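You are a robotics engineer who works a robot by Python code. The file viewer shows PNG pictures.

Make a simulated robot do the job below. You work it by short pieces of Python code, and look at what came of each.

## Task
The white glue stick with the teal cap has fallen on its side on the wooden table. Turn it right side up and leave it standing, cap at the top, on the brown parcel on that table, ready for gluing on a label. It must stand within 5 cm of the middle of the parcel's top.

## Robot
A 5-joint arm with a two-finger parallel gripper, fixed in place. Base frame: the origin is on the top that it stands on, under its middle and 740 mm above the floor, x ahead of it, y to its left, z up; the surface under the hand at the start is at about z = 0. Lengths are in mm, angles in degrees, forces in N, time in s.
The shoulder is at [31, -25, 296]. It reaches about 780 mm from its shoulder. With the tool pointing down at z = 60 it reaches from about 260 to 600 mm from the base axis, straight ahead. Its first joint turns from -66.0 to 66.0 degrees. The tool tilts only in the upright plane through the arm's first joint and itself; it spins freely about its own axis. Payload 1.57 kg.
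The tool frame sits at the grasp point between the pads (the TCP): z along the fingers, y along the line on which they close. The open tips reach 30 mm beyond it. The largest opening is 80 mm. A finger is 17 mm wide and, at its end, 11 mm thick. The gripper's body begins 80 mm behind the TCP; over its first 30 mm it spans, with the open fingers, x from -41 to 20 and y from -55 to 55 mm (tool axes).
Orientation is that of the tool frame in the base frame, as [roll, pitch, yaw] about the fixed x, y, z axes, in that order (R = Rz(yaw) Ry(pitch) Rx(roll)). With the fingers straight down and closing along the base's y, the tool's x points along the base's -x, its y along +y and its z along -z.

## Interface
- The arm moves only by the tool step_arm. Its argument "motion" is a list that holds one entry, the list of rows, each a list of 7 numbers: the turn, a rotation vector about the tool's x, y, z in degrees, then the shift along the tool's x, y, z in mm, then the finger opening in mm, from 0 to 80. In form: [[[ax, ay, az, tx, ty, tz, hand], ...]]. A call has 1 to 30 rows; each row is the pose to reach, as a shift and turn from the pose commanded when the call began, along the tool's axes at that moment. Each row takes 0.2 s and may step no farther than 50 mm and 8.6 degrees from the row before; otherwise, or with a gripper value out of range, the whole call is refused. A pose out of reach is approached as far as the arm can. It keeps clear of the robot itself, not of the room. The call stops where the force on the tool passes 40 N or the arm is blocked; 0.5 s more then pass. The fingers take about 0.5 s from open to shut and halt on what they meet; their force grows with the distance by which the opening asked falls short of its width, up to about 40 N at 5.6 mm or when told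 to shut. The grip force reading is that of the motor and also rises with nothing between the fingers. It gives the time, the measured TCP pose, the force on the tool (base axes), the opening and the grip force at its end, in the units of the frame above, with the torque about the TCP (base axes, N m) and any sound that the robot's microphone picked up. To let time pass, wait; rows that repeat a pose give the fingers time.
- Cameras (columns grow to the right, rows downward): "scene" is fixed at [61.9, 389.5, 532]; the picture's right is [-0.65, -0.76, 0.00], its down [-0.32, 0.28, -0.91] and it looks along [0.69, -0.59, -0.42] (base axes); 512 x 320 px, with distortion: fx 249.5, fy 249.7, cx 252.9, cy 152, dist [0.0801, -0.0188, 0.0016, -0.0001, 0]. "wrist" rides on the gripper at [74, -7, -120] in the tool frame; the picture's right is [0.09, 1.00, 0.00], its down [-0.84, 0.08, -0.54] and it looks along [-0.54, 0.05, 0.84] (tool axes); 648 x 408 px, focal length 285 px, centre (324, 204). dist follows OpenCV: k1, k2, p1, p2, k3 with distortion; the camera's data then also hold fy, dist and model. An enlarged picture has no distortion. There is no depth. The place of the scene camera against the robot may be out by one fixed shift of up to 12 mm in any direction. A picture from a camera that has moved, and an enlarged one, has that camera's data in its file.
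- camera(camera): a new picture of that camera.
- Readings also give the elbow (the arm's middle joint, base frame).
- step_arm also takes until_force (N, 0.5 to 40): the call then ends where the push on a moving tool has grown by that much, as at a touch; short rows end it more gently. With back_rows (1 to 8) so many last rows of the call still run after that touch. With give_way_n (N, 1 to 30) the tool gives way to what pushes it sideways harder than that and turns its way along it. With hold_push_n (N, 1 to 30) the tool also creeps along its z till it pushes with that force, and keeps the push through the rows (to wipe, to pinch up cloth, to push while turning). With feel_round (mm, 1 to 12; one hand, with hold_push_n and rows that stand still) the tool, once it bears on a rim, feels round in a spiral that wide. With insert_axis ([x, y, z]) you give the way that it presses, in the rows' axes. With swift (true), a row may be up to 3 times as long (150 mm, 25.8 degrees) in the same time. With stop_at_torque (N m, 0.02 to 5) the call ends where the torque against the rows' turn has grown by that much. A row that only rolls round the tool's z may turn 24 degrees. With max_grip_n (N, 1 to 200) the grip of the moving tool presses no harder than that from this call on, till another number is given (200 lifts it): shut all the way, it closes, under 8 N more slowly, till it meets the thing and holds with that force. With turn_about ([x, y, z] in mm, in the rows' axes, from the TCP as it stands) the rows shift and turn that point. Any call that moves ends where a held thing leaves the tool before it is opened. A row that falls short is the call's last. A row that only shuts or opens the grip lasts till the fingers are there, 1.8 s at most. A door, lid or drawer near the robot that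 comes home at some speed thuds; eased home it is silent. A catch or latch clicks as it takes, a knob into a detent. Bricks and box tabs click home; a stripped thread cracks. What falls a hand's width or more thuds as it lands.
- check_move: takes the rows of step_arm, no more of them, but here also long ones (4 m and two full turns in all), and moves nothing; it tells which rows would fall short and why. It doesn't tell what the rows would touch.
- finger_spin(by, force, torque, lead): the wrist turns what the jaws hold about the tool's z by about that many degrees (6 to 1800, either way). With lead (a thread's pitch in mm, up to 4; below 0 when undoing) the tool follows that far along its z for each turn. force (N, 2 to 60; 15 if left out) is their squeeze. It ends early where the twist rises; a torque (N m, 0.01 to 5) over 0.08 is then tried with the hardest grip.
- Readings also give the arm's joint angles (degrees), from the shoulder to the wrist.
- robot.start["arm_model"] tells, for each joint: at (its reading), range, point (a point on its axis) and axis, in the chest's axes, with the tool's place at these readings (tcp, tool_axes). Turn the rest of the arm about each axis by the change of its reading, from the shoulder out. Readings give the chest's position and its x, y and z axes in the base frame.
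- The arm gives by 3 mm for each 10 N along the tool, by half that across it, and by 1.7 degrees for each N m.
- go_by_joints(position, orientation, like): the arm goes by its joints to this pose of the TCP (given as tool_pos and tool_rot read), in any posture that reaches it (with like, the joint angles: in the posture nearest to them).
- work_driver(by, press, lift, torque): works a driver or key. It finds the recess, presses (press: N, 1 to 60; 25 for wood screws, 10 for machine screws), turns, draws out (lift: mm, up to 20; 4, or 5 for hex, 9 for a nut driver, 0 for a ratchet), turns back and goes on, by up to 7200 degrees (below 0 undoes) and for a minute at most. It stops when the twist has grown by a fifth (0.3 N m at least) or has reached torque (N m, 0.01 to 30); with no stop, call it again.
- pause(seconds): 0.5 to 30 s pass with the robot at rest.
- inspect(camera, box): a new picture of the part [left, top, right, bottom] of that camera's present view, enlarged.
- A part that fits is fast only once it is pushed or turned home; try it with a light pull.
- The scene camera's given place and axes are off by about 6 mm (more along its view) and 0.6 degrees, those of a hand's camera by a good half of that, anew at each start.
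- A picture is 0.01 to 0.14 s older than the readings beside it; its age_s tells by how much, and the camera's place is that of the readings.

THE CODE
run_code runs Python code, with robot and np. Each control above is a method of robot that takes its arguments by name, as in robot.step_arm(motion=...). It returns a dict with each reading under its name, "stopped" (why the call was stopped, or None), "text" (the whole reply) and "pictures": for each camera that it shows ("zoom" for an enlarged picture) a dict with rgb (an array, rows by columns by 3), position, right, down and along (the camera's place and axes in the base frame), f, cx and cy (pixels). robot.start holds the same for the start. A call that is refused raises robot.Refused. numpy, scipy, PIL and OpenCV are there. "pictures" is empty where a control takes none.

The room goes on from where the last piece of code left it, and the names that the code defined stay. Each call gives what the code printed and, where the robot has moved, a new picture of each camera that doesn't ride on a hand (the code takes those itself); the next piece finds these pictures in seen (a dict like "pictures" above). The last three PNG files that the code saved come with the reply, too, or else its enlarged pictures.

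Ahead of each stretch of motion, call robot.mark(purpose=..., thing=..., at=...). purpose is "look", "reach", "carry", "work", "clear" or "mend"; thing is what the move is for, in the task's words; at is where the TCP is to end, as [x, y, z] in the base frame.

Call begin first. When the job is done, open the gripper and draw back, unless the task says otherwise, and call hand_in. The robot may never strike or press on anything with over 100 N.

Request:
begin()

```text
The code runs in /workdir/runs/start0.
clock: 0.0
tool_pos: [322.8, -261.7, 305.8]
tool_rot: [-180.0, 0.0, 180.0]
contact_force: [-0.2, -0.7, -0.7]
moment: [0.0, 0.02, 0.01]
gripper_width: 79.7
finger_force: 0.0
joint angles: [39.1, 11.2, 0.0, 87.6, 0.0, 81.1, -39.1]
elbow: [88.7, -72.6, 544.5]
chest position: [0.9, 0.9, 297.1]
chest axes: [[1.0, 0.0004, 0.0], [-0.0004, 1.0, 0.0], [0.0, 0.0, 1.0]]
at 0 s; pictures: scene
```

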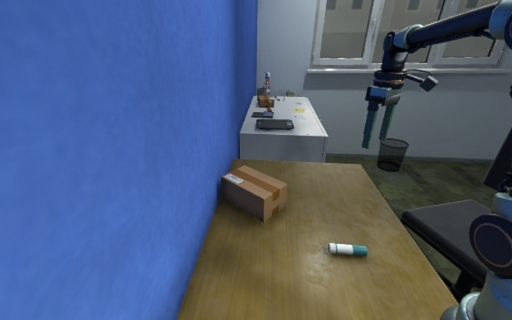

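```python
from PIL import Image
s=robot.start
for k,v in s.items():
    if k!='pictures': print(k,v)
for k,p in s['pictures'].items():
    print(k,{a:b for a,b in p.items() if a!='rgb'})
z1=robot.inspect(camera='scene',box=[310,225,390,275])
z2=robot.inspect(camera='scene',box=[205,155,305,230])
w=robot.camera(camera='wrist')
for n,r in (('z1',z1),('z2',z2),('w0',w)):
    for k,p in r['pictures'].items():
        print(n,k,p['rgb'].shape,{a:b for a,b in p.items() if a!='rgb'})
        Image.fromarray(p['rgb']).save(n+'.png')
```

```text
stopped None
text clock: 0.0
tool_pos: [322.8, -261.7, 305.8]
tool_rot: [-180.0, 0.0, 180.0]
contact_force: [-0.2, -0.7, -0.7]
moment: [0.0, 0.02, 0.01]
gripper_width: 79.7
finger_force: 0.0
joint angles: [39.1, 11.2, 0.0, 87.6, 0.0, 81.1, -39.1]
elbow: [88.7, -72.6, 544.5]
chest position: [0.9, 0.9, 297.1]
chest axes: [[1.0, 0.0004, 0.0], [-0.0004, 1.0, 0.0], [0.0, 0.0, 1.0]]
clock 0.0
tool_pos [322.8, -261.7, 305.8]
tool_rot [-180.0, 0.0, 180.0]
contact_force [-0.2, -0.7, -0.7]
moment [0.0, 0.02, 0.01]
gripper_width 79.7
finger_force 0.0
joint angles [39.1, 11.2, 0.0, 87.6, 0.0, 81.1, -39.1]
elbow [88.7, -72.6, 544.5]
chest position [0.9, 0.9, 297.1]
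chest axes [[1.0, 0.0004, 0.0], [-0.0004, 1.0, 0.0], [0.0, 0.0, 1.0]]
arm_model {'at': [39.05, 11.25, 0.0, 87.65, 0.0, 81.11, -39.08], 'range': [[-64.0, 64.0], [-84.0, 118.0], [0.0, 0.0], [2.0, 147.0], [0.0, 0.0], [-107.0, 124.0], [-172.0, 172.0]], 'point': [[0.0, 0.0, -106.0], [31.1, -25.2, 0.0], [42.8, -34.7, 75.8], [88.2, -71.6, 248.0], [165.4, -134.2, 256.6], [323.1, -262.2, 224.8], [323.1, -262.2, 164.8]], 'axis': [[0.0, 0.0, -1.0], [0.63, 0.7766, 0.0], [0.0, 0.0, 0.0], [0.63, 0.7766, 0.0], [0.0, 0.0, 0.0], [0.63, 0.7766, 0.0], [0.0, 0.0, -1.0]], 'slides': [False, False, False, False, False, False, False], 'tcp': [323.1, -262.1, 9.8], 'tool_axes': [[-1.0, -0.0004, 0.0], [-0.0004, 1.0, 0.0], [0.0, 0.0, -1.0]]}
scene {'position': array([ 61.9, 389.5, 532. ]), 'right': array([-0.6515, -0.7586,  0.    ]), 'down': array([-0.3211,  0.2758, -0.906 ]), 'along': array([ 0.6873, -0.5903, -0.4232]), 'f': 249.5, 'cx': 252.9, 'cy': 152.0, 'fy': 249.7, 'dist': array([ 0.0801, -0.0188,  0.0016, -0.0001,  0.    ]), 'model': 'radial', 'age_s': 0.022}
wrist {'position': array([ 250. , -268.9,  426. ]), 'right': array([-9.270e-02,  9.957e-01,  3.000e-04]), 'down': array([0.8364, 0.0776, 0.5426]), 'along': array([ 0.5402,  0.0506, -0.84  ]), 'f': 285.1, 'cx': 324.0, 'cy': 204.0, 'age_s': 0.021}
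z1 zoom (320, 512, 3) {'position': array([ 61.9, 389.5, 532. ]), 'right': array([-0.6515, -0.7586,  0.    ]), 'down': array([-0.3211,  0.2758, -0.906 ]), 'along': array([ 0.6873, -0.5903, -0.4232]), 'f': 1622.2, 'cx': -359.4, 'cy': -461.0, 'age_s': 0.022}
z2 zoom (320, 512, 3) {'position': array([ 61.9, 389.5, 532. ]), 'right': array([-0.6515, -0.7586,  0.    ]), 'down': array([-0.3211,  0.2758, -0.906 ]), 'along': array([ 0.6873, -0.5903, -0.4232]), 'f': 1074.4, 'cx': 246.9, 'cy': -12.7, 'age_s': 0.022}
w0 wrist (408, 648, 3) {'position': array([ 250. , -268.9,  426. ]), 'right': array([-9.270e-02,  9.957e-01,  3.000e-04]), 'down': array([0.8364, 0.0776, 0.5426]), 'along': array([ 0.5402,  0.0506, -0.84  ]), 'f': 285.1, 'cx': 324.0, 'cy': 204.0, 'age_s': 0.021}
at 0 s; pictures: z1.png, z2.png, w0.png
```

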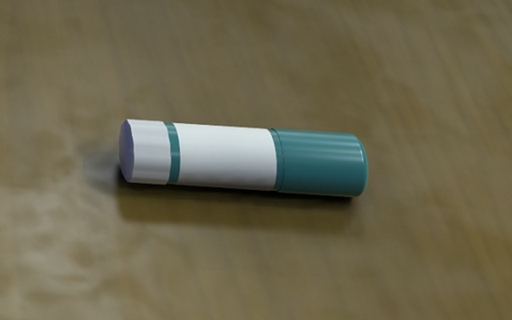

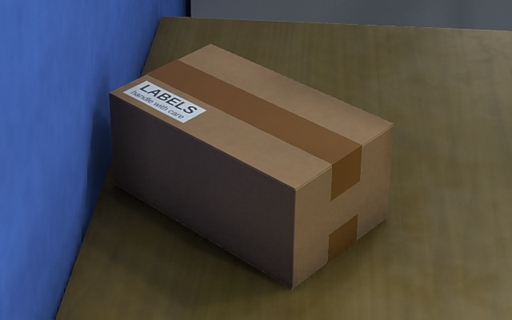

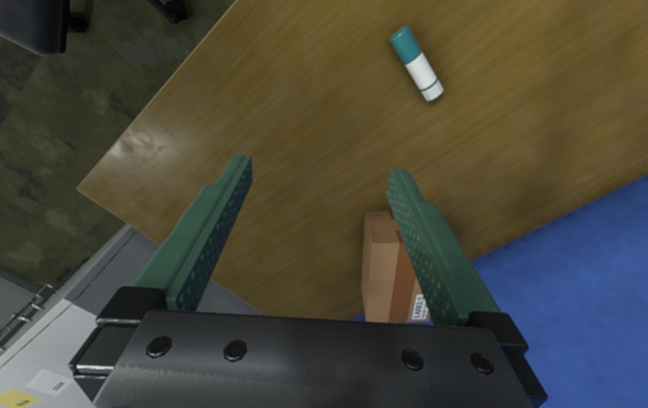

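```python
import cv2
from scipy.spatial.transform import Rotation as Rot
def ray(p,u,v):
    f=p['f'];fy=p.get('fy',f)
    if 'dist' in p:
        K=np.array([[f,0,p['cx']],[0,fy,p['cy']],[0,0,1.]])
        x,y=cv2.undistortPoints(np.array([[[u,v]]],float),K,np.array(p['dist']))[0,0]
    else: x,y=(u-p['cx'])/f,(v-p['cy'])/fy
    d=np.array(p['along'])+x*np.array(p['right'])+y*np.array(p['down'])
    return np.array(p['position'],float),d/np.linalg.norm(d)
def onz(p,u,v,z):
    o,d=ray(p,u,v);return o+d*(z-o[2])/d[2]
def proj(p,X):
    q=np.array(X,float)-np.array(p['position'])
    z=q@np.array(p['along']);x=q@np.array(p['right'])/z;y=q@np.array(p['down'])/z
    if 'dist' in p:
        k1,k2,p1,p2,k3=p['dist'];r=x*x+y*y;g=1+k1*r+k2*r*r+k3*r**3
        x,y=x*g+2*p1*x*y+p2*(r+2*x*x),y*g+p1*(r+2*y*y)+2*p2*x*y
    return np.stack([p['cx']+p['f']*x,p['cy']+p.get('fy',p['f'])*y],-1)
def tri(rs):
    A=np.zeros((3,3));b=np.zeros(3)
    for o,d in rs:
        M=np.eye(3)-np.outer(d,d);A+=M;b+=M@o
    X=np.linalg.solve(A,b)
    return X,[np.linalg.norm(np.cross(X-o,d)) for o,d in rs]
np.set_printoptions(precision=2,suppress=True)
Z1=z1['pictures']['zoom'];Z2=z2['pictures']['zoom'];W0=w['pictures']['wrist'];S0=s['pictures']['scene']
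print('stick scene',onz(Z1,126,151,12),onz(Z1,362,165,12))
print('stick wrist',onz(W0,434,96,12),onz(W0,400,32,12))
print(tri([ray(Z1,126,151),ray(W0,434,96)]),tri([ray(Z1,362,165),ray(W0,400,32)]))
print('box bottom',onz(Z2,292,289,0),onz(Z2,385,220,0),onz(Z2,114,185,0))
for h in (60,70,80,90):
    print(h,[onz(Z2,*c,h) for c in [(296,190),(393,124),(211,44),(109,93)]])
print('wall',onz(W0,648,177,0),onz(W0,475,260,0),onz(S0,178,319,0),onz(S0,236,160,0))
z3=robot.inspect(camera='wrist',box=[350,15,490,115]);Z3=z3['pictures']['zoom']
z4=robot.inspect(camera='wrist',box=[310,195,510,335]);Z4=z4['pictures']['zoom']
Image.fromarray(Z3['rgb']).save('z3.png');Image.fromarray(Z4['rgb']).save('z4.png')
Image.fromarray(S0['rgb']).resize((1280,800),Image.LANCZOS).save('s0.png')
```

```text
stick scene [314.23 -95.32  12.  ] [ 246.04 -163.07   12.  ]
stick wrist [ 324.29 -108.37   12.  ] [ 253.86 -173.42   12.  ]
(array([ 322.92, -105.29,    1.36]), [np.float64(3.3151238049199714), np.float64(3.3151238049199225)]) (array([ 251.59, -172.04,    3.13]), [np.float64(2.4418947058121834), np.float64(2.441894705812165)])
box bottom [509.24 -38.15   0.  ] [ 520.54 -149.93    0.  ] [701.12 -12.46   0.  ]
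60 [array([536.14, -65.66,  60.  ]), array([ 550.89, -187.59,   60.  ]), array([ 755.47, -162.05,   60.  ]), array([743.03, -39.63,  60.  ])]
70 [array([526.09, -56.02,  70.  ]), array([ 540.53, -175.36,   70.  ]), array([ 740.78, -150.37,   70.  ]), array([728.6 , -30.54,  70.  ])]
80 [array([516.04, -46.38,  80.  ]), array([ 530.17, -163.14,   80.  ]), array([ 726.09, -138.68,   80.  ]), array([714.17, -21.45,  80.  ])]
90 [array([506.  , -36.73,  90.  ]), array([ 519.81, -150.91,   90.  ]), array([ 711.39, -126.99,   90.  ]), array([699.74, -12.36,  90.  ])]
wall [420.03 292.76   0.  ] [630.76  75.73  -0.  ] [415.49 287.39   0.  ] [ 910.28 -234.16    0.  ]
at 0 s; pictures: z3.png, z4.png, s0.png
```

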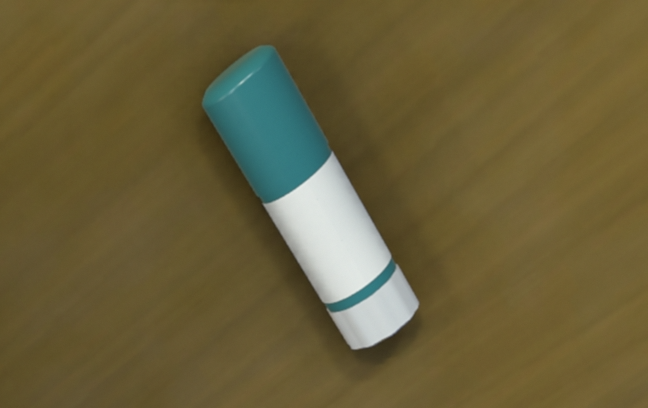

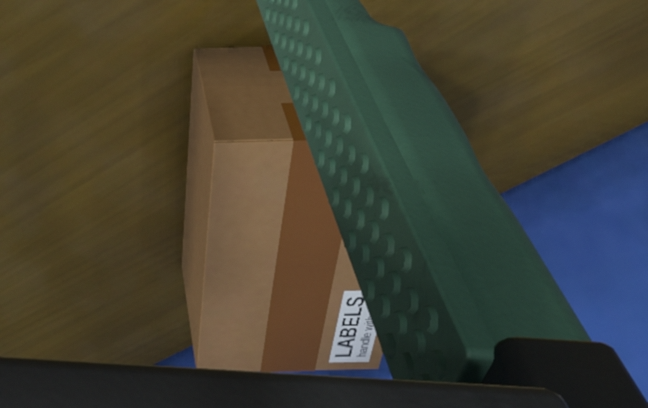

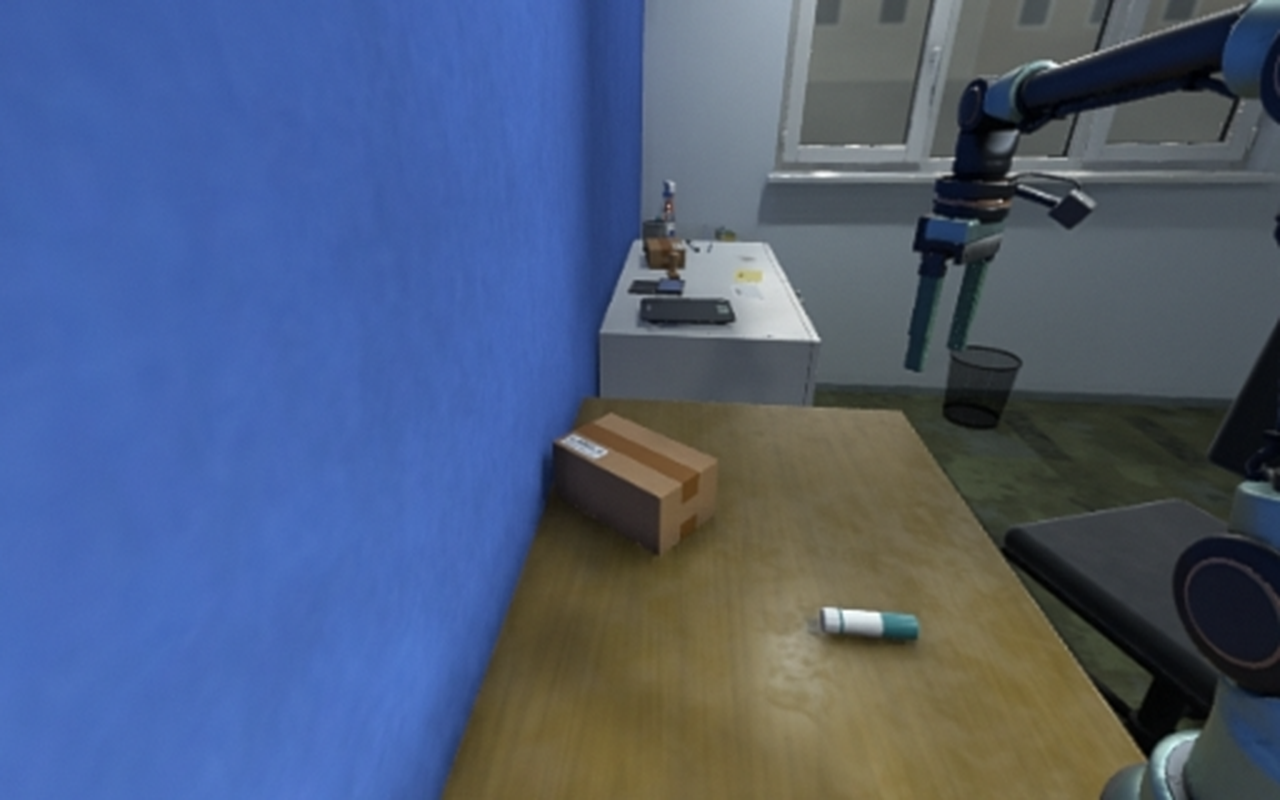

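```python
z5=robot.inspect(camera='scene',box=[335,55,475,155]);Z5=z5['pictures']['zoom']
im=Z5['rgb'].copy()
im=cv2.resize(im,None,fx=2,fy=2,interpolation=cv2.INTER_CUBIC)
def Rm(r): return Rot.from_euler('xyz',r['tool_rot'],degrees=True).as_matrix()
R0=Rm(s);P0=np.array(s['tool_pos'])
for q in [(0,40,30),(0,-40,30),(74,-7,-120),(0,0,0),(0,0,-80),(20,55,-80),(-41,55,-80),(20,-55,-80),(100,-7,-120),(100,-7,-150),(74,-7,-150)]:
    u=proj(Z5,P0+R0@np.array(q))*2
    cv2.circle(im,(int(u[0]),int(u[1])),3,(255,0,0),-1);print(q,u)
Image.fromarray(im).save('z5.png')
print('box wrist: near-right bottom',onz(Z4,193,48,0),'far right bottom',onz(Z4,181,266,0))
for h in (80,85,90): print(h,onz(Z4,214,141,h),onz(Z4,196,372,h),onz(Z4,380,369,h))
print('stick',onz(Z3,237,73,13),onz(Z3,388,331,13))
print('width',onz(Z3,263,203,13),onz(Z3,332,152,13))
```

```text
(0, 40, 30) [294.46 569.92]
(0, -40, 30) [386.26 521.83]
(74, -7, -120) [650.38 200.34]
(0, 0, 0) [357.05 476.6 ]
(0, 0, -80) [400.27 280.53]
(20, 55, -80) [386.92 313.97]
(-41, 55, -80) [227.09 283.43]
(20, -55, -80) [513.9  268.35]
(100, -7, -120) [736.83 211.47]
(100, -7, -150) [764.99 118.58]
(74, -7, -150) [675.62 110.21]
box wrist: near-right bottom [ 533.13 -167.79    0.  ] far right bottom [ 729.78 -143.      0.  ]
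80 [ 539.51 -164.95   80.  ] [ 742.79 -139.41   80.  ] [728.05 -16.1   80.  ]
85 [ 535.33 -166.45   85.  ] [ 735.67 -141.28   85.  ] [721.14 -19.75  85.  ]
90 [ 531.15 -167.95   90.  ] [ 728.55 -143.15   90.  ] [714.23 -23.41  90.  ]
stick [ 254.93 -175.05   13.  ] [ 324.05 -106.36   13.  ]
width [ 289.36 -158.34   13.  ] [ 273.1 -140.3   13. ]
at 0 s; pictures: z5.png
```

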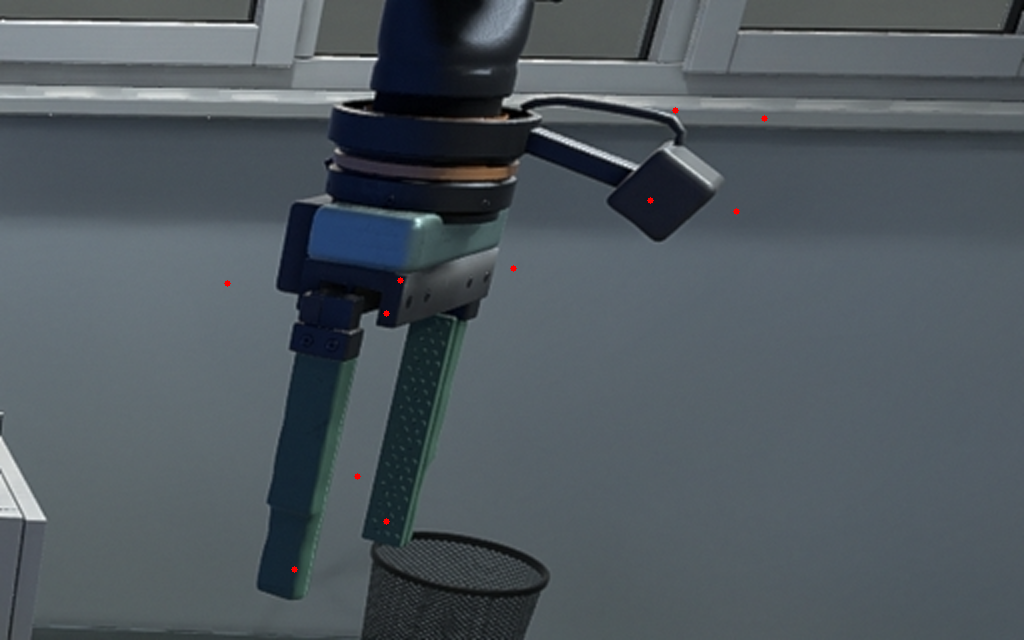

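```python
def Rz(a): return Rot.from_euler('z',a,degrees=True).as_matrix()
def Ry(a): return Rot.from_euler('y',a,degrees=True).as_matrix()
RD=np.diag([-1.,1,-1])
def Rtool(P,tilt,j7):
    az=np.degrees(np.arctan2(P[1],P[0]))
    return Rz(az)@Ry(-tilt)@RD@Rz(j7)
def Rdown(xang): return Rz(xang-180)@RD
cmd=[P0.copy(),R0.copy()]
def rows_of(poses,base=None):
    Pc,Rc=base or cmd
    return [[*map(float,Rot.from_matrix(Rc.T@R).as_rotvec(degrees=True)),*map(float,Rc.T@(np.array(P)-Pc)),float(g)] for P,R,g in poses]
def go(poses,**kw):
    r=robot.step_arm(motion=[rows_of(poses)],**kw)
    if r['stopped'] is None: cmd[0]=np.array(poses[-1][0],float);cmd[1]=poses[-1][1]
    else: cmd[0]=np.array(r['tool_pos']);cmd[1]=Rm(r)
    print(r['text']);return r
def ss(t): t=np.clip(t,0,1);return t*t*(3-2*t)
print(Rtool(P0,0,-39.05))
C=np.array([289.5,-140.7]);ang=np.degrees(np.arctan2(175.05-106.36,324.05-254.93));print(ang)
Pp=np.array([*C,100.])
N=25
poses=[]
for i in range(1,N+1):
    t=i/N
    P=P0+(Pp-P0)*ss(t)
    poses.append((P,Rdown(180+(ang-180)*ss(t)),80-30*ss(t)))
print(robot.check_move(motion=[rows_of(poses)])['text'])
Pl=np.array([595,-90.6,136.])
print(Rtool(Pl,90,0))
print(robot.check_move(motion=[rows_of([poses[-1],([*C,33],Rdown(ang),50),([450,-120,200],Rtool([450,-120,200],45,55),50),(Pl+[0,0,40],Rtool(Pl,90,0),50),(Pl,Rtool(Pl,90,0),50),(Pl*[.9,.9,1],Rtool(Pl,90,0),50)])])['text'])
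```

```text
[[-1. -0.  0.]
 [-0.  1.  0.]
 [ 0.  0. -1.]]
44.82122411119545
every row is in reach
[[-0.    0.15  0.99]
 [ 0.    0.99 -0.15]
 [-1.    0.   -0.  ]]
would fall short: row 3, 4 (row 3: the arm can't take that pose from this posture; short by 163.0 mm and 62.0 degrees; another posture of the arm reaches the last pose)
at 0 s; pictures: scene
```

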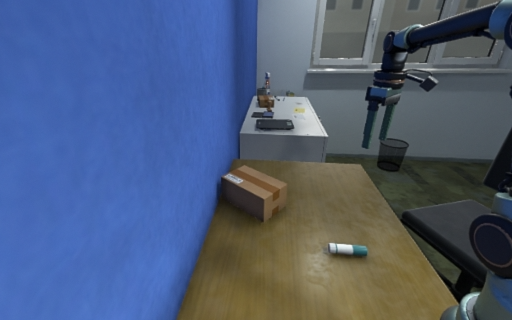

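```python
def carry_path(Pa,j7a,Pb,N,lift=200,g=0,tb=90,j7b=0):
    ra,rb=np.hypot(*Pa[:2]),np.hypot(*Pb[:2]);aa,ab=np.arctan2(Pa[1],Pa[0]),np.arctan2(Pb[1],Pb[0])
    out=[]
    for i in range(1,N+1):
        t=i/N
        u=ss((t-0.1)/0.9); v=ss((t-0.1)/0.8)
        r=ra+(rb-ra)*u;a=aa+(ab-aa)*u
        z=Pa[2]+(lift-Pa[2])*ss(t/0.5)+(Pb[2]-lift)*ss((t-0.6)/0.4)
        P=np.array([r*np.cos(a),r*np.sin(a),z])
        out.append((P,Rtool(P,tb*u,j7a+(j7b-j7a)*v),g))
    return out
Pg=np.array([*C,33.])
j7a=Rot.from_matrix(Rtool(Pg,0,0).T@Rdown(ang)).as_rotvec(degrees=True);print(j7a)
cp=carry_path(Pg,j7a[2],Pl+[0,0,25],24)
for P,R,g in cp: print(P,P+R@[97,0,-120],P+R@[48,0,20])
print(robot.check_move(motion=[rows_of([poses[-1],(Pg,Rdown(ang),50)]+cp+[(Pl,Rtool(Pl,90,0),50),(Pl*[.88,.88,1],Rtool(Pl,90,0),50)])])['text'])
```

```text
[  0.     0.   109.26]
[ 289.5  -140.7    36.29] [358.3  -72.32 156.29] [ 323.55 -106.86   16.29]
[ 289.5  -140.7    45.37] [358.3  -72.32 165.37] [ 323.55 -106.86   25.37]
[ 290.17 -140.78   59.09] [358.16 -71.8  179.21] [ 324.07 -106.77   39.15]
[ 294.11 -141.23   76.3 ] [357.3  -68.73 196.96] [ 327.14 -106.2    56.65]
[ 301.3  -141.97   95.82] [355.52 -63.38 217.03] [ 332.63 -105.21   76.58]
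[ 311.42 -142.85  116.5 ] [352.65 -56.41 237.48] [ 340.2  -103.92   97.52]
[ 324.15 -143.68  137.18] [348.63 -48.62 256.23] [ 349.5  -102.5   118.04]
[ 339.18 -144.26  156.7 ] [343.66 -40.92 271.2 ] [ 360.32 -101.17  136.69]
[ 356.16 -144.41  173.91] [338.29 -34.28 280.49] [ 372.57 -100.15  152.09]
[ 374.77 -143.96  187.63] [333.4  -29.55 282.54] [386.3  -99.64 163.  ]
[ 394.65 -142.78  196.71] [330.06 -27.4  276.23] [401.63 -99.77 168.34]
[ 415.43 -140.79  200.  ] [329.41 -28.12 260.96] [ 418.66 -100.56  167.21]
[ 436.72 -137.94  200.  ] [332.34 -31.64 240.19] [ 437.41 -101.87  162.55]
[ 458.13 -134.24  200.  ] [339.36 -37.48 218.45] [ 457.71 -103.46  158.09]
[ 479.28 -129.78  199.56] [350.48 -44.88 196.55] [ 479.17 -105.    153.85]
[ 499.77 -124.68  197.11] [365.15 -52.9  174.02] [ 501.23 -106.14  148.55]
[ 519.21 -119.12  192.97] [382.44 -60.63 151.97] [ 523.15 -106.61  142.65]
[ 537.22 -113.35  187.66] [401.15 -67.28 131.35] [ 544.17 -106.22  136.62]
[ 553.43 -107.62  181.72] [419.99 -72.26 112.78] [ 563.55 -104.93  130.78]
[ 567.47 -102.25  175.67] [437.73 -75.18  96.65] [ 580.61 -102.79  125.36]
[578.99 -97.56 170.05] [453.27 -75.84  83.26] [594.79 -99.95 120.56]
[587.65 -93.86 165.37] [465.61 -74.37  72.99] [605.59 -96.72 116.65]
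[593.1  -91.45 162.18] [473.57 -73.02  66.36] [612.41 -94.43 113.99]
[595.  -90.6 161. ] [476.37 -72.54  64.  ] [614.77 -93.61 113.  ]
every row is in reach
at 0 s; pictures: scene
```

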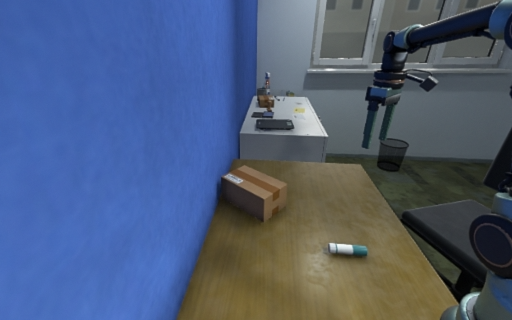

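```python
robot.mark(purpose='reach',thing='white glue stick with the teal cap',at=[289.5,-140.7,33])
r=go(poses)
W1=robot.camera(camera='wrist')['pictures']['wrist']
Image.fromarray(W1['rgb']).save('w1.png')
print({a:b for a,b in W1.items() if a!='rgb'})
print(proj(W1,[254.93,-175.05,13]),proj(W1,[324.05,-106.36,13]))
```

```text
clock: 5.5
tool_pos: [289.4, -139.6, 100.0]
tool_rot: [-179.9, 0.0, 44.7]
contact_force: [0.0, -0.4, 0.5]
moment: [0.0, -0.01, -0.02]
gripper_width: 50.8
finger_force: 0.1
joint angles: [25.9, 13.2, 0.0, 129.8, 0.0, 37.1, 109.2]
elbow: [109.2, -52.8, 541.1]
joints allow a turn about the tool's z of: [60.0, -280.0]
chest position: [0.9, 0.9, 297.1]
chest axes: [[1.0, 0.0, 0.0], [0.0, 1.0, 0.0], [0.0, 0.0, 1.0]]
{'position': array([337.7, -84.3, 219.7]), 'right': array([ 0.77, -0.64, -0.  ]), 'down': array([-0.54, -0.65,  0.54]), 'along': array([-0.35, -0.42, -0.84]), 'f': 285.1, 'cx': 324.0, 'cy': 204.0, 'age_s': 0.041}
[318.11 193.23] [330.09  66.31]
at 6 s; pictures: scene, w1.png
```

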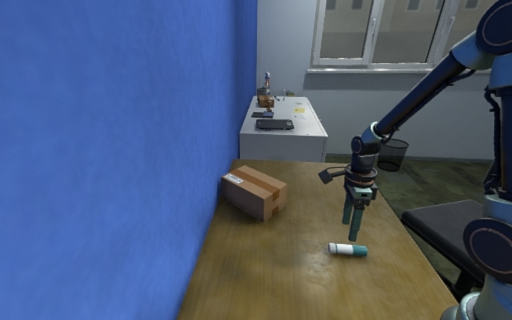

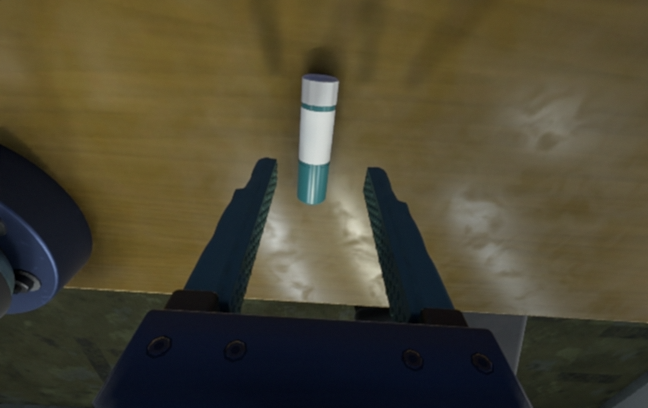

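```python
r1=r
Z6=robot.inspect(camera='wrist',box=[200,60,440,215])['pictures']['zoom']
Z7=robot.inspect(camera='scene',box=[300,195,410,265])['pictures']['zoom']
def show(p,pts,name,k=2):
    im=cv2.resize(p['rgb'],None,fx=k,fy=k,interpolation=cv2.INTER_CUBIC)
    for X in pts:
        u=(proj(p,X)+.5)*k-.5;cv2.circle(im,(int(round(u[0])),int(round(u[1]))),2,(255,0,0),-1)
    Image.fromarray(im).save(name)
P1=np.array(r['tool_pos']);R1=Rm(r)
tips=[P1+R1@[x,y,30] for x in(-8.5,8.5) for y in (-25.4,25.4)]
show(Z6,tips,'z6.png');show(Z7,tips,'z7.png')
show(W1,tips+[P1+R1@[20,y,-80] for y in (-40,0,40)],'w1.png')
print({a:b for a,b in Z6.items() if a!='rgb'})
```

```text
{'position': array([337.7, -84.3, 219.7]), 'right': array([ 0.77, -0.64, -0.  ]), 'down': array([-0.54, -0.65,  0.54]), 'along': array([-0.35, -0.42, -0.84]), 'f': 750.4, 'cx': 334.5, 'cy': 379.0, 'age_s': 0.041}
at 6 s; pictures: z6.png, z7.png, w1.png
```

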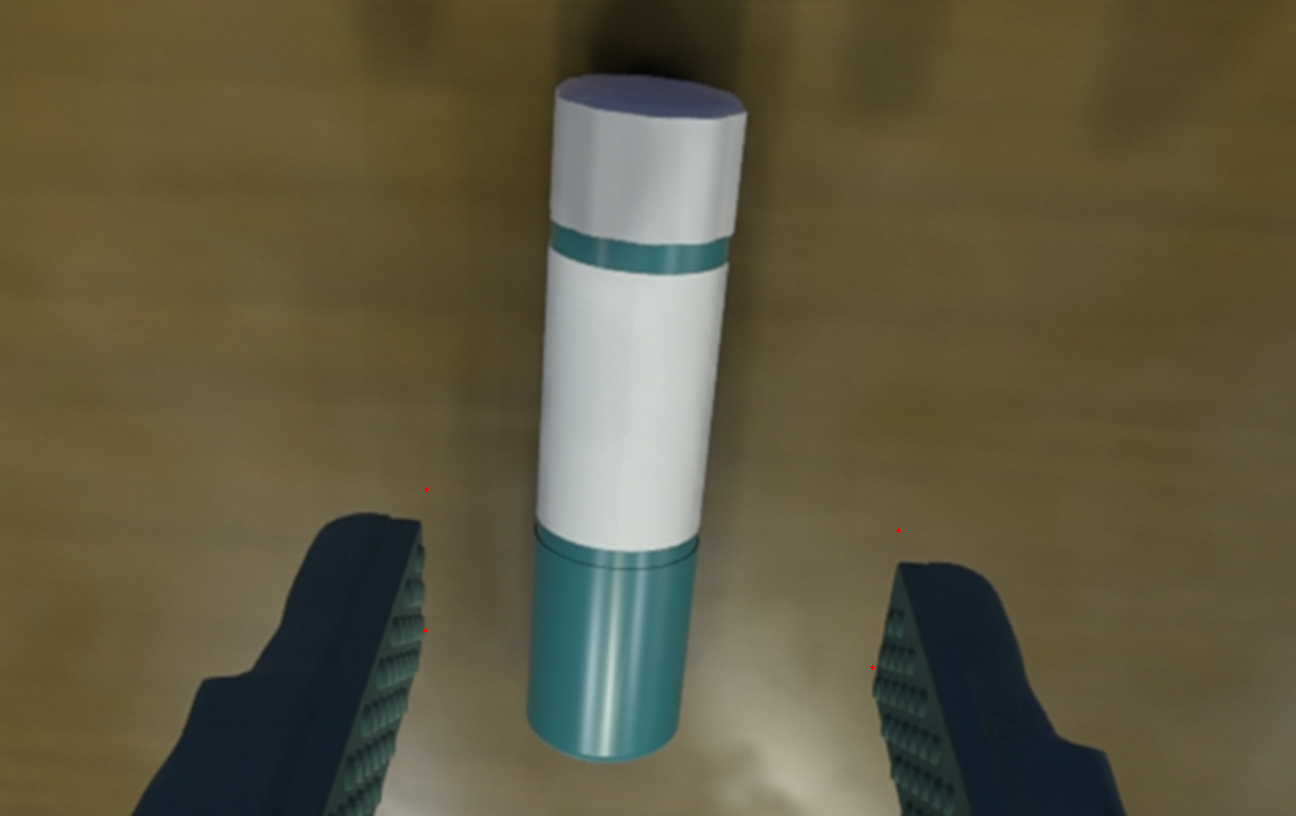

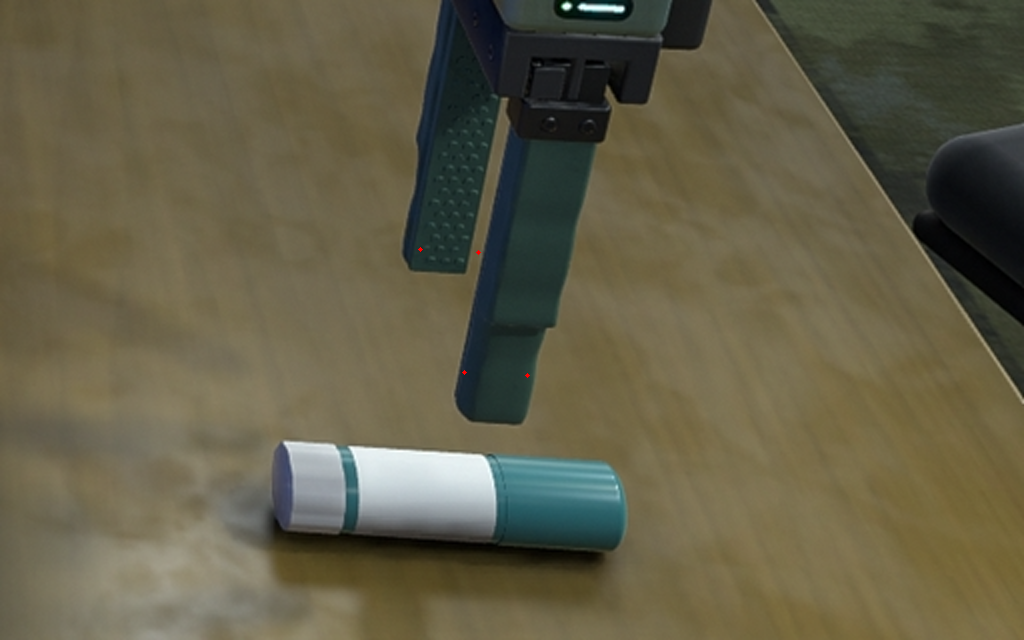

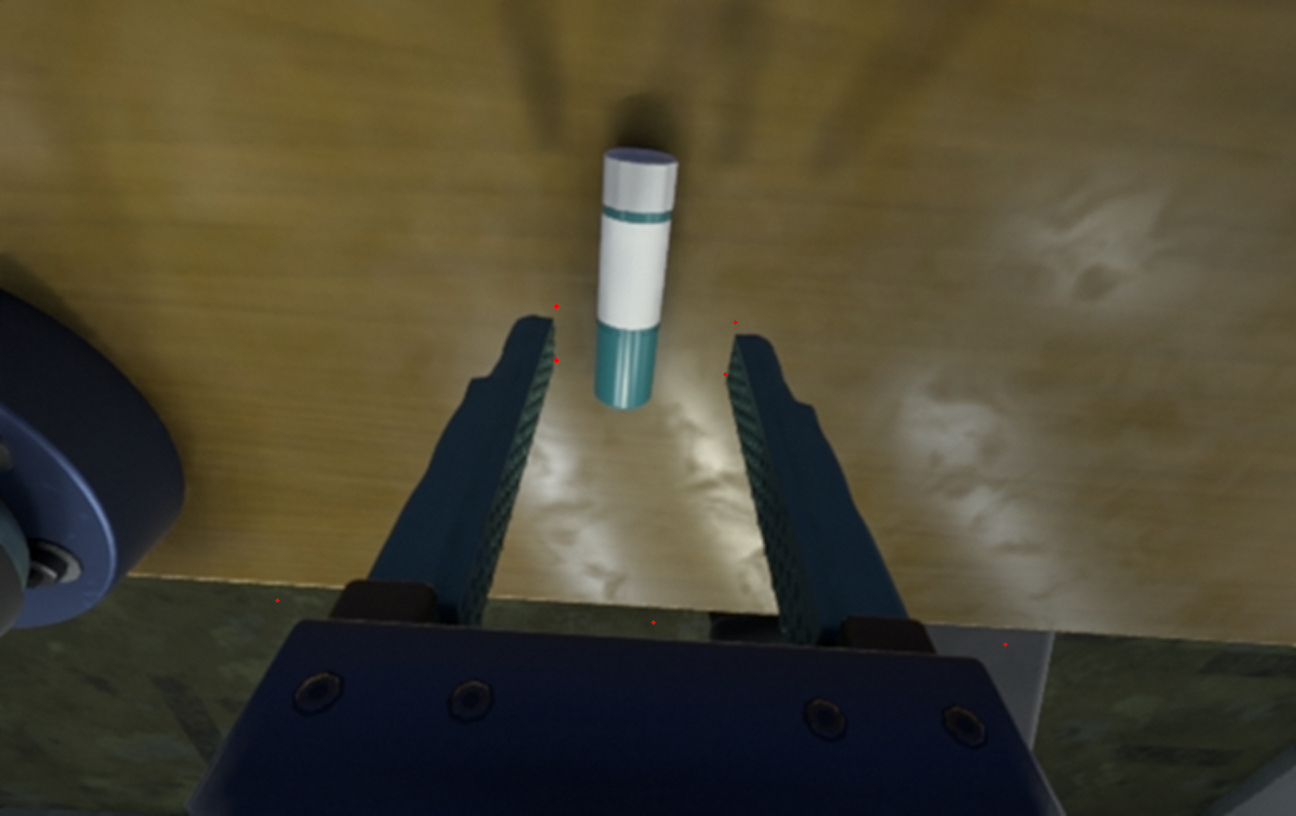

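```python
from scipy.optimize import least_squares
def corr(p,c):
    q=dict(p);M=np.stack([p['right'],p['down'],p['along']],1)
    q['position']=np.array(p['position'])+M@c[:3]
    M=M@Rot.from_rotvec(c[3:],degrees=True).as_matrix()
    q['right'],q['down'],q['along']=M.T;return q
h2=lambda u,v:((u+.5)/2-.5,(v+.5)/2-.5)
def boxpts(b):
    c=np.array([b[0],b[1],0]);R=Rz(b[2])
    return lambda i,j,k: c+R@[i*b[3]/2,j*b[4]/2,0]+[0,0,b[5] if k else b[6]]
extra=[]
def obs(x):
    B=x[12:15];d=Rz(x[15])@[-1,0,0];M=B+d*x[16];E=B+d*x[17];bp=boxpts(x[18:25])
    o=[('w',Z6,P1+R1@[8.5,-25.4,30],h2(421,520),.6),('w',Z6,P1+R1@[8.5,25.4,30],h2(899,563),.6),
    ('s',Z7,P1+R1@[8.5,25.4,30],h2(411,270),1),('s',Z7,P1+R1@[-8.5,25.4,30],h2(466,273),1),
    ('s',Z5,P0+R0@[8.5,-40,30],h2(402,545),1.5),('s',Z5,P0+R0@[-8.5,-40,30],h2(362,541),1.5),
    ('w',Z6,B,h2(651,96),.7),('w',Z3,B,(388,329),1),('s',Z1,B,(126,151),.7),
    ('w',Z6,M,h2(618,527),.7),('w',Z3,M,(297.5,177.5),1),('s',Z1,M,(271,159.5),.7),
    ('w',Z6,E,h2(603,725),2),('w',Z3,E,(237,73),1.5),('s',Z1,E,(359,165),1.5),
    ('s',Z2,bp(-1,1,1),(296,190),1),('s',Z2,bp(-1,-1,1),(393,124),1),('s',Z2,bp(1,-1,1),(211,44),1),('s',Z2,bp(1,1,1),(109,93),1),
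    ('s',Z2,bp(-1,1,0),(292,289),1),('s',Z2,bp(-1,-1,0),(385,220),1.5),('s',Z2,bp(1,1,0),(114,185),2),
    ('w',Z4,bp(-1,-1,0),(193,48),1.5),('w',Z4,bp(1,-1,0),(181,266),2),('w',Z4,bp(-1,-1,1),(214,141),1.5),('w',Z4,bp(1,-1,1),(196,372),2),('w',Z4,bp(1,1,1),(380,369),2)]
    return o+[e(x) for e in extra]
def res(x):
    out=[]
    for k,p,X,uv,sg in obs(x):
        q=corr(p,x[:6] if k=='w' else x[6:12])
        dep=(X-q['position'])@q['along']
        out+=list((proj(q,X)-uv)*dep/q['f']/sg)
    out+=list(x[:3]/3)+list(x[3:6]/.35)+list(x[6:9]/9)+list(x[9:12]/.6)
    out.append((x[14]-x[24]-12.7)/.5)
    return np.array(out)
x0=np.r_[np.zeros(12),320,-108,13,45,60,97,624,-95,7,199,121,88,0]
f=least_squares(res,x0);x=f.x
sd=np.sqrt(np.diag(np.linalg.inv(f.jac.T@f.jac)))
print('wrist',x[:6],'scene',x[6:12]);print('stick',x[12:18],sd[12:18]);print('box',x[18:],sd[18:]);print(f.fun)
f2=least_squares(lambda x:np.r_[res(x),x[24]/.3],x0);x=f2.x
print('wrist',x[:6],'scene',x[6:12]);print('stick',x[12:18]);print('box',x[18:],f.cost,f2.cost)
q=corr(Z6,x[:6])
for a,b in [((537,520),(699,534)),((549,250),(728,263)),((556,95),(747,110)),((527,710),(680,720))]:
    A,Bq=onz(q,*h2(*a),x[14]),onz(q,*h2(*b),x[14]);print((A+Bq)/2,np.linalg.norm(A-Bq))
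```

```text
wrist [-0.47 -2.31 -1.49  0.31  0.32 -0.15] scene [-4.02  1.   -1.52  0.44  0.37 -0.56]
stick [ 317.3  -105.3    10.98   45.34   60.25   96.53] [0.58 0.63 1.18 0.57 0.72 1.16]
box [618.68 -93.33   7.27 196.96 119.35  87.31  -1.8 ] [1.72 1.46 0.33 1.56 1.06 1.3  1.27]
[ 0.72  0.1  -1.32 -0.03 -0.31  0.1   0.66  0.26 -0.12  0.55  0.03 -1.58
  0.2  -0.16 -0.15 -0.62 -0.2  -0.01  0.24  0.01  0.07 -0.75 -0.41  0.06
  0.04  0.58  0.11  0.06 -0.25 -0.05 -0.16  0.05  0.32  0.12 -0.21 -0.17
  0.41  0.27  0.06  0.94  0.5  -1.16 -0.06 -0.26  0.42  0.47  0.02  0.21
  0.4   0.77  0.1   0.08 -0.63 -0.19 -0.16 -0.77 -0.5   0.9   0.92 -0.43
 -0.45  0.11 -0.17  0.73  0.61 -0.94  0.16]
wrist [-0.78 -2.33 -1.41  0.29  0.41 -0.08] scene [-3.16  1.98  0.21  0.54  0.37 -0.52]
stick [ 317.35 -105.19   12.44   45.3    59.95   96.15]
box [617.68 -93.49   7.22 196.45 119.02  88.6   -0.1 ] 8.420720516896441 9.37982784878691
[ 275.27 -147.69   12.44] 24.218539967928454
[ 303.1  -119.54   12.44] 24.200192142926635
[ 316.84 -105.89   12.44] 24.511335051285094
[ 252.18 -170.97   12.44] 24.63042219362084
at 6 s; pictures: none, as the robot has not moved
```

```python
cal=x.copy()
ang2=45.3
Pg=np.array([283.5,-139.7,33.])
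robot.mark(purpose='reach',thing='white glue stick with the teal cap',at=list(map(float,Pg)))
Pa=cmd[0].copy();N=7
poses=[]
for i in range(1,N+1):
    t=i/N
    P=Pa+(Pg-Pa)*np.array([ss(t/.7),ss(t/.7),ss(t)])
    poses.append((P,Rdown(ang+(ang2-ang)*ss(t)),50))
r=go(poses)
if r['stopped'] is None and np.linalg.norm(r['contact_force'])<4:
    r=go([(Pg,Rdown(ang2),0)],max_grip_n=20)
W2=robot.camera(camera='wrist')['pictures']['wrist']
Image.fromarray(W2['rgb']).save('w2.png')
Z8=robot.inspect(camera='scene',box=[300,205,410,275])['pictures']['zoom'];show(Z8,[],'z8.png')
Z9=robot.inspect(camera='wrist',box=[180,60,470,280])['pictures']['zoom'];show(Z9,[],'z9.png');r9=r
```

```text
clock: 7.3
tool_pos: [283.8, -139.1, 33.9]
tool_rot: [-179.8, 0.0, 45.4]
contact_force: [-0.1, 0.4, -0.5]
moment: [-0.01, 0.01, -0.03]
gripper_width: 50.8
finger_force: 0.1
joint angles: [26.3, 26.3, 0.0, 130.4, 0.0, 23.5, 108.4]
elbow: [156.9, -78.3, 520.5]
joints allow a turn about the tool's z of: [60.0, -280.0]
chest position: [0.9, 0.9, 297.1]
chest axes: [[1.0, 0.0, 0.0], [0.0, 1.0, 0.0], [0.0, 0.0, 1.0]]
clock: 9.1
tool_pos: [283.9, -139.2, 33.8]
tool_rot: [-179.8, 0.0, 45.4]
contact_force: [0.0, -0.5, 0.9]
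mean force: [0.14, -0.14, 0.07]
moment: [-0.02, 0.02, -0.03]
gripper_width: 23.9
finger_force: 19.0
joint angles: [26.3, 26.3, 0.0, 130.4, 0.0, 23.5, 108.4]
elbow: [155.1, -77.5, 516.9]
joints allow a turn about the tool's z of: [60.0, -280.0]
chest position: [0.9, 0.9, 297.1]
chest axes: [[1.0, 0.0, 0.0], [0.0, 1.0, 0.0], [0.0, 0.0, 1.0]]
at 9 s; pictures: scene, w2.png, z8.png, z9.png
```

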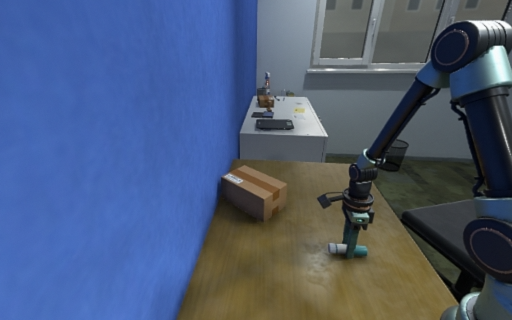

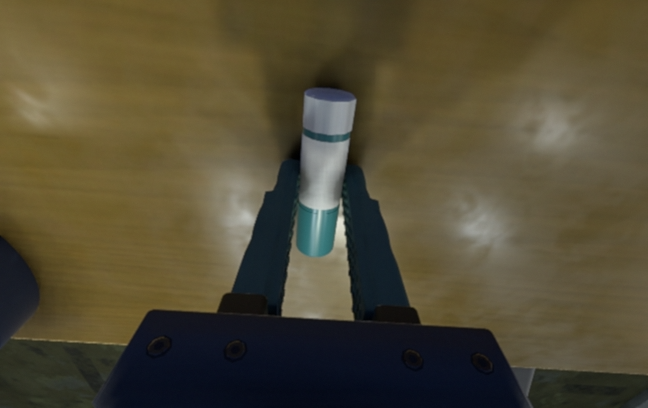

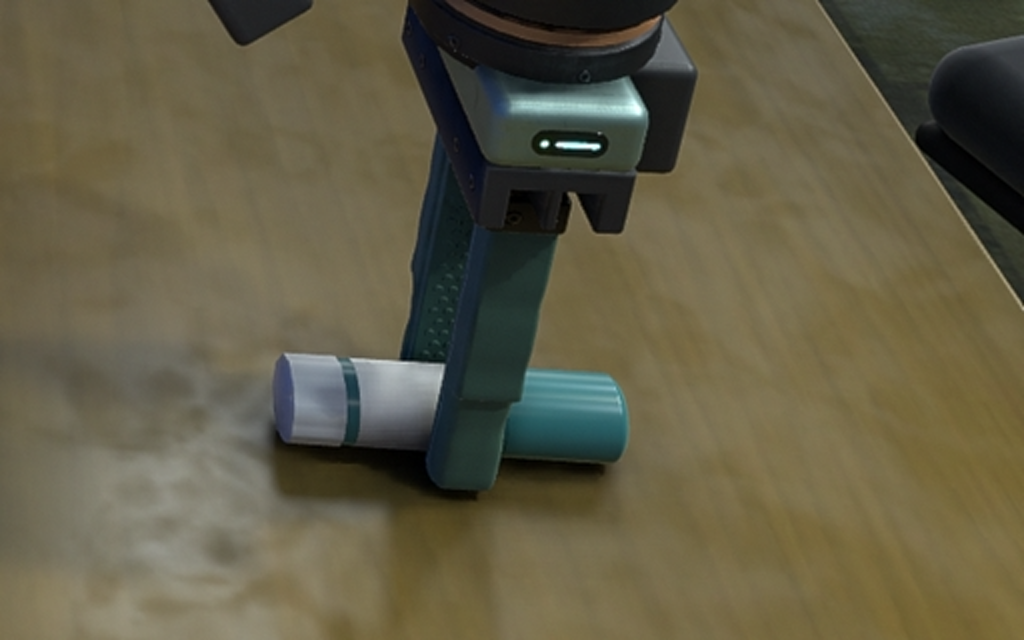

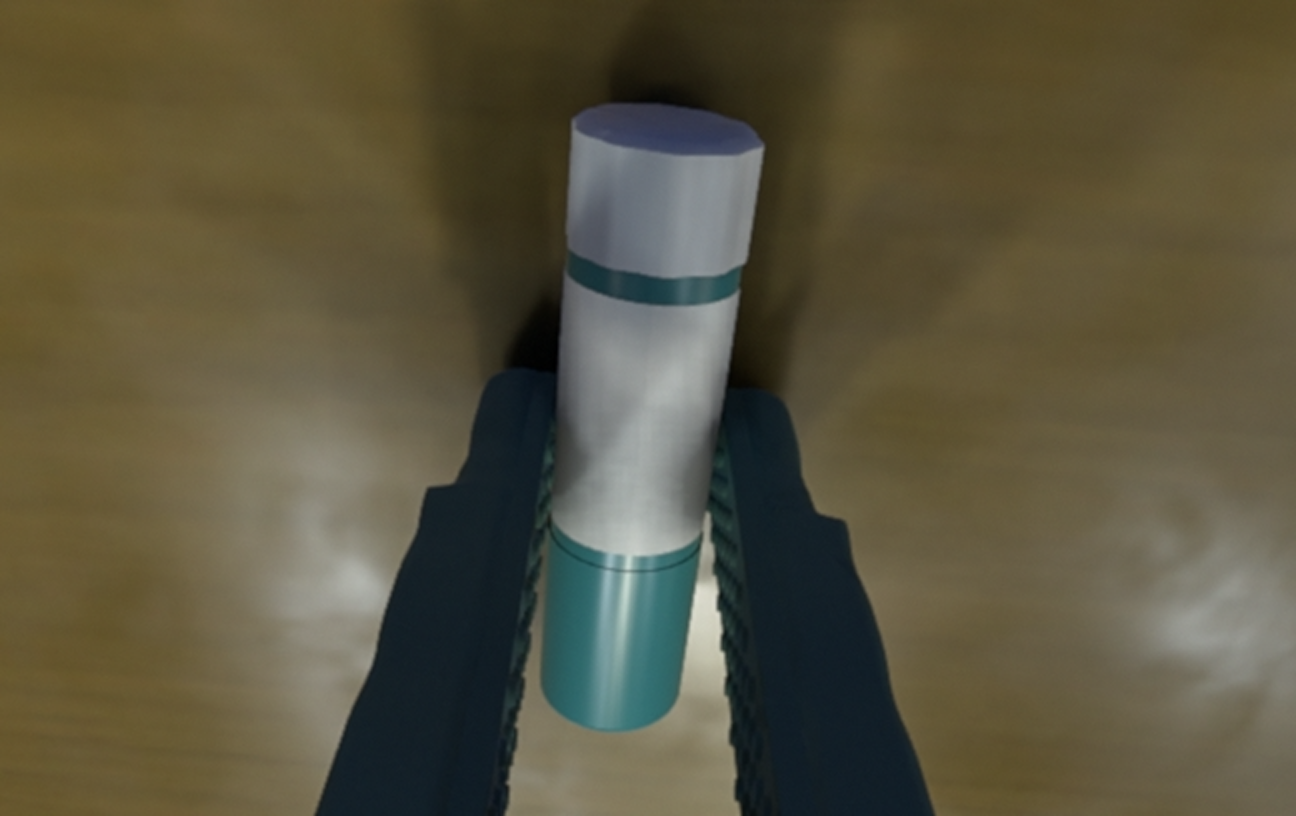

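```python
Pl=np.array([592.3,-89.5,136.5])
j7a=Rot.from_matrix(Rtool(Pg,0,0).T@cmd[1]).as_rotvec(degrees=True)[2]
cp=carry_path(Pg,j7a,Pl+[0,0,14],29,lift=190)
prev=cmd
st=[]
for P,R,g in cp:
    st.append((np.linalg.norm(P-prev[0]),np.degrees(Rot.from_matrix(prev[1].T@R).magnitude())));prev=(P,R)
print(np.max(st,0))
rw=np.array(rows_of(cp));print(np.linalg.norm(np.diff(rw[:,:3],axis=0),axis=1).max())
print(robot.check_move(motion=[rows_of(cp)])['text'])
```

```text
[19.72  9.34]
9.376141505752589
every row is in reach
at 9 s; pictures: scene
```

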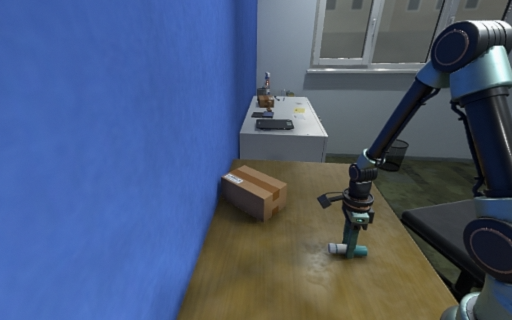

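```python
def trap(t,a=0.25):
    t=float(np.clip(t,0,1));v=1/(1-a)
    return v*t*t/(2*a) if t<a else (1-v*(1-t)**2/(2*a) if t>1-a else v*(t-a/2))
def carry_path(Pa,j7a,Pb,N,lift=190,g=0,tb=90,j7b=0):
    ra,rb=np.hypot(*Pa[:2]),np.hypot(*Pb[:2]);aa,ab=np.arctan2(Pa[1],Pa[0]),np.arctan2(Pb[1],Pb[0])
    out=[]
    for i in range(1,N+1):
        t=i/N
        u=trap((t-0.1)/0.9); v=trap((t-0.1)/0.85)
        r=ra+(rb-ra)*u;a=aa+(ab-aa)*u
        z=Pa[2]+(lift-Pa[2])*ss(t/0.45)+(Pb[2]-lift)*ss((t-0.68)/0.32)
        P=np.array([r*np.cos(a),r*np.sin(a),z])
        out.append((P,Rtool(P,tb*u,j7a+(j7b-j7a)*v),g))
    return out
cp=carry_path(Pg,j7a,Pl+[0,0,14],28)
prev=cmd;st=[]
for P,R,g in cp:
    st.append((np.linalg.norm(P-prev[0]),np.degrees(Rot.from_matrix(prev[1].T@R).magnitude())));prev=(P,R)
print(np.max(st,0))
ck=robot.check_move(motion=[rows_of(cp)])['text'];print(ck)
assert np.max(st,0)[1]<8.5 and 'every row' in ck
robot.mark(purpose='carry',thing='white glue stick with the teal cap',at=list(map(float,Pl)))
r=go(cp);r10=r
W3=robot.camera(camera='wrist')['pictures']['wrist']
Image.fromarray(W3['rgb']).save('w3.png')
Z10=robot.inspect(camera='scene',box=[205,135,345,225])['pictures']['zoom'];show(Z10,[],'z10.png')
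Z11=robot.inspect(camera='wrist',box=[180,60,470,280])['pictures']['zoom'];show(Z11,[],'z11.png')
```

```text
[21.88  8.44]
every row is in reach
clock: 12.0
tool_pos: [390.0, -142.1, 189.5]
tool_rot: [150.5, 11.8, 89.6]
contact_force: [0.1, -0.4, 1.5]
moment: [0.0, 0.02, 0.02]
gripper_width: 4.7
finger_force: 0.2
joint angles: [20.1, -0.9, 0.0, 132.1, 0.0, 17.4, 67.1]
elbow: [57.5, -21.4, 554.7]
joints allow a turn about the tool's z of: [100.0, -240.0]
chest position: [0.9, 0.9, 297.1]
chest axes: [[1.0, 0.0, 0.0], [0.0, 1.0, 0.0], [0.0, 0.0, 1.0]]
heard: thud
stopped in row 13: the held thing left the tool; the commanded pose is now the measured one
at 12 s; pictures: scene, w3.png, z10.png, z11.png
```

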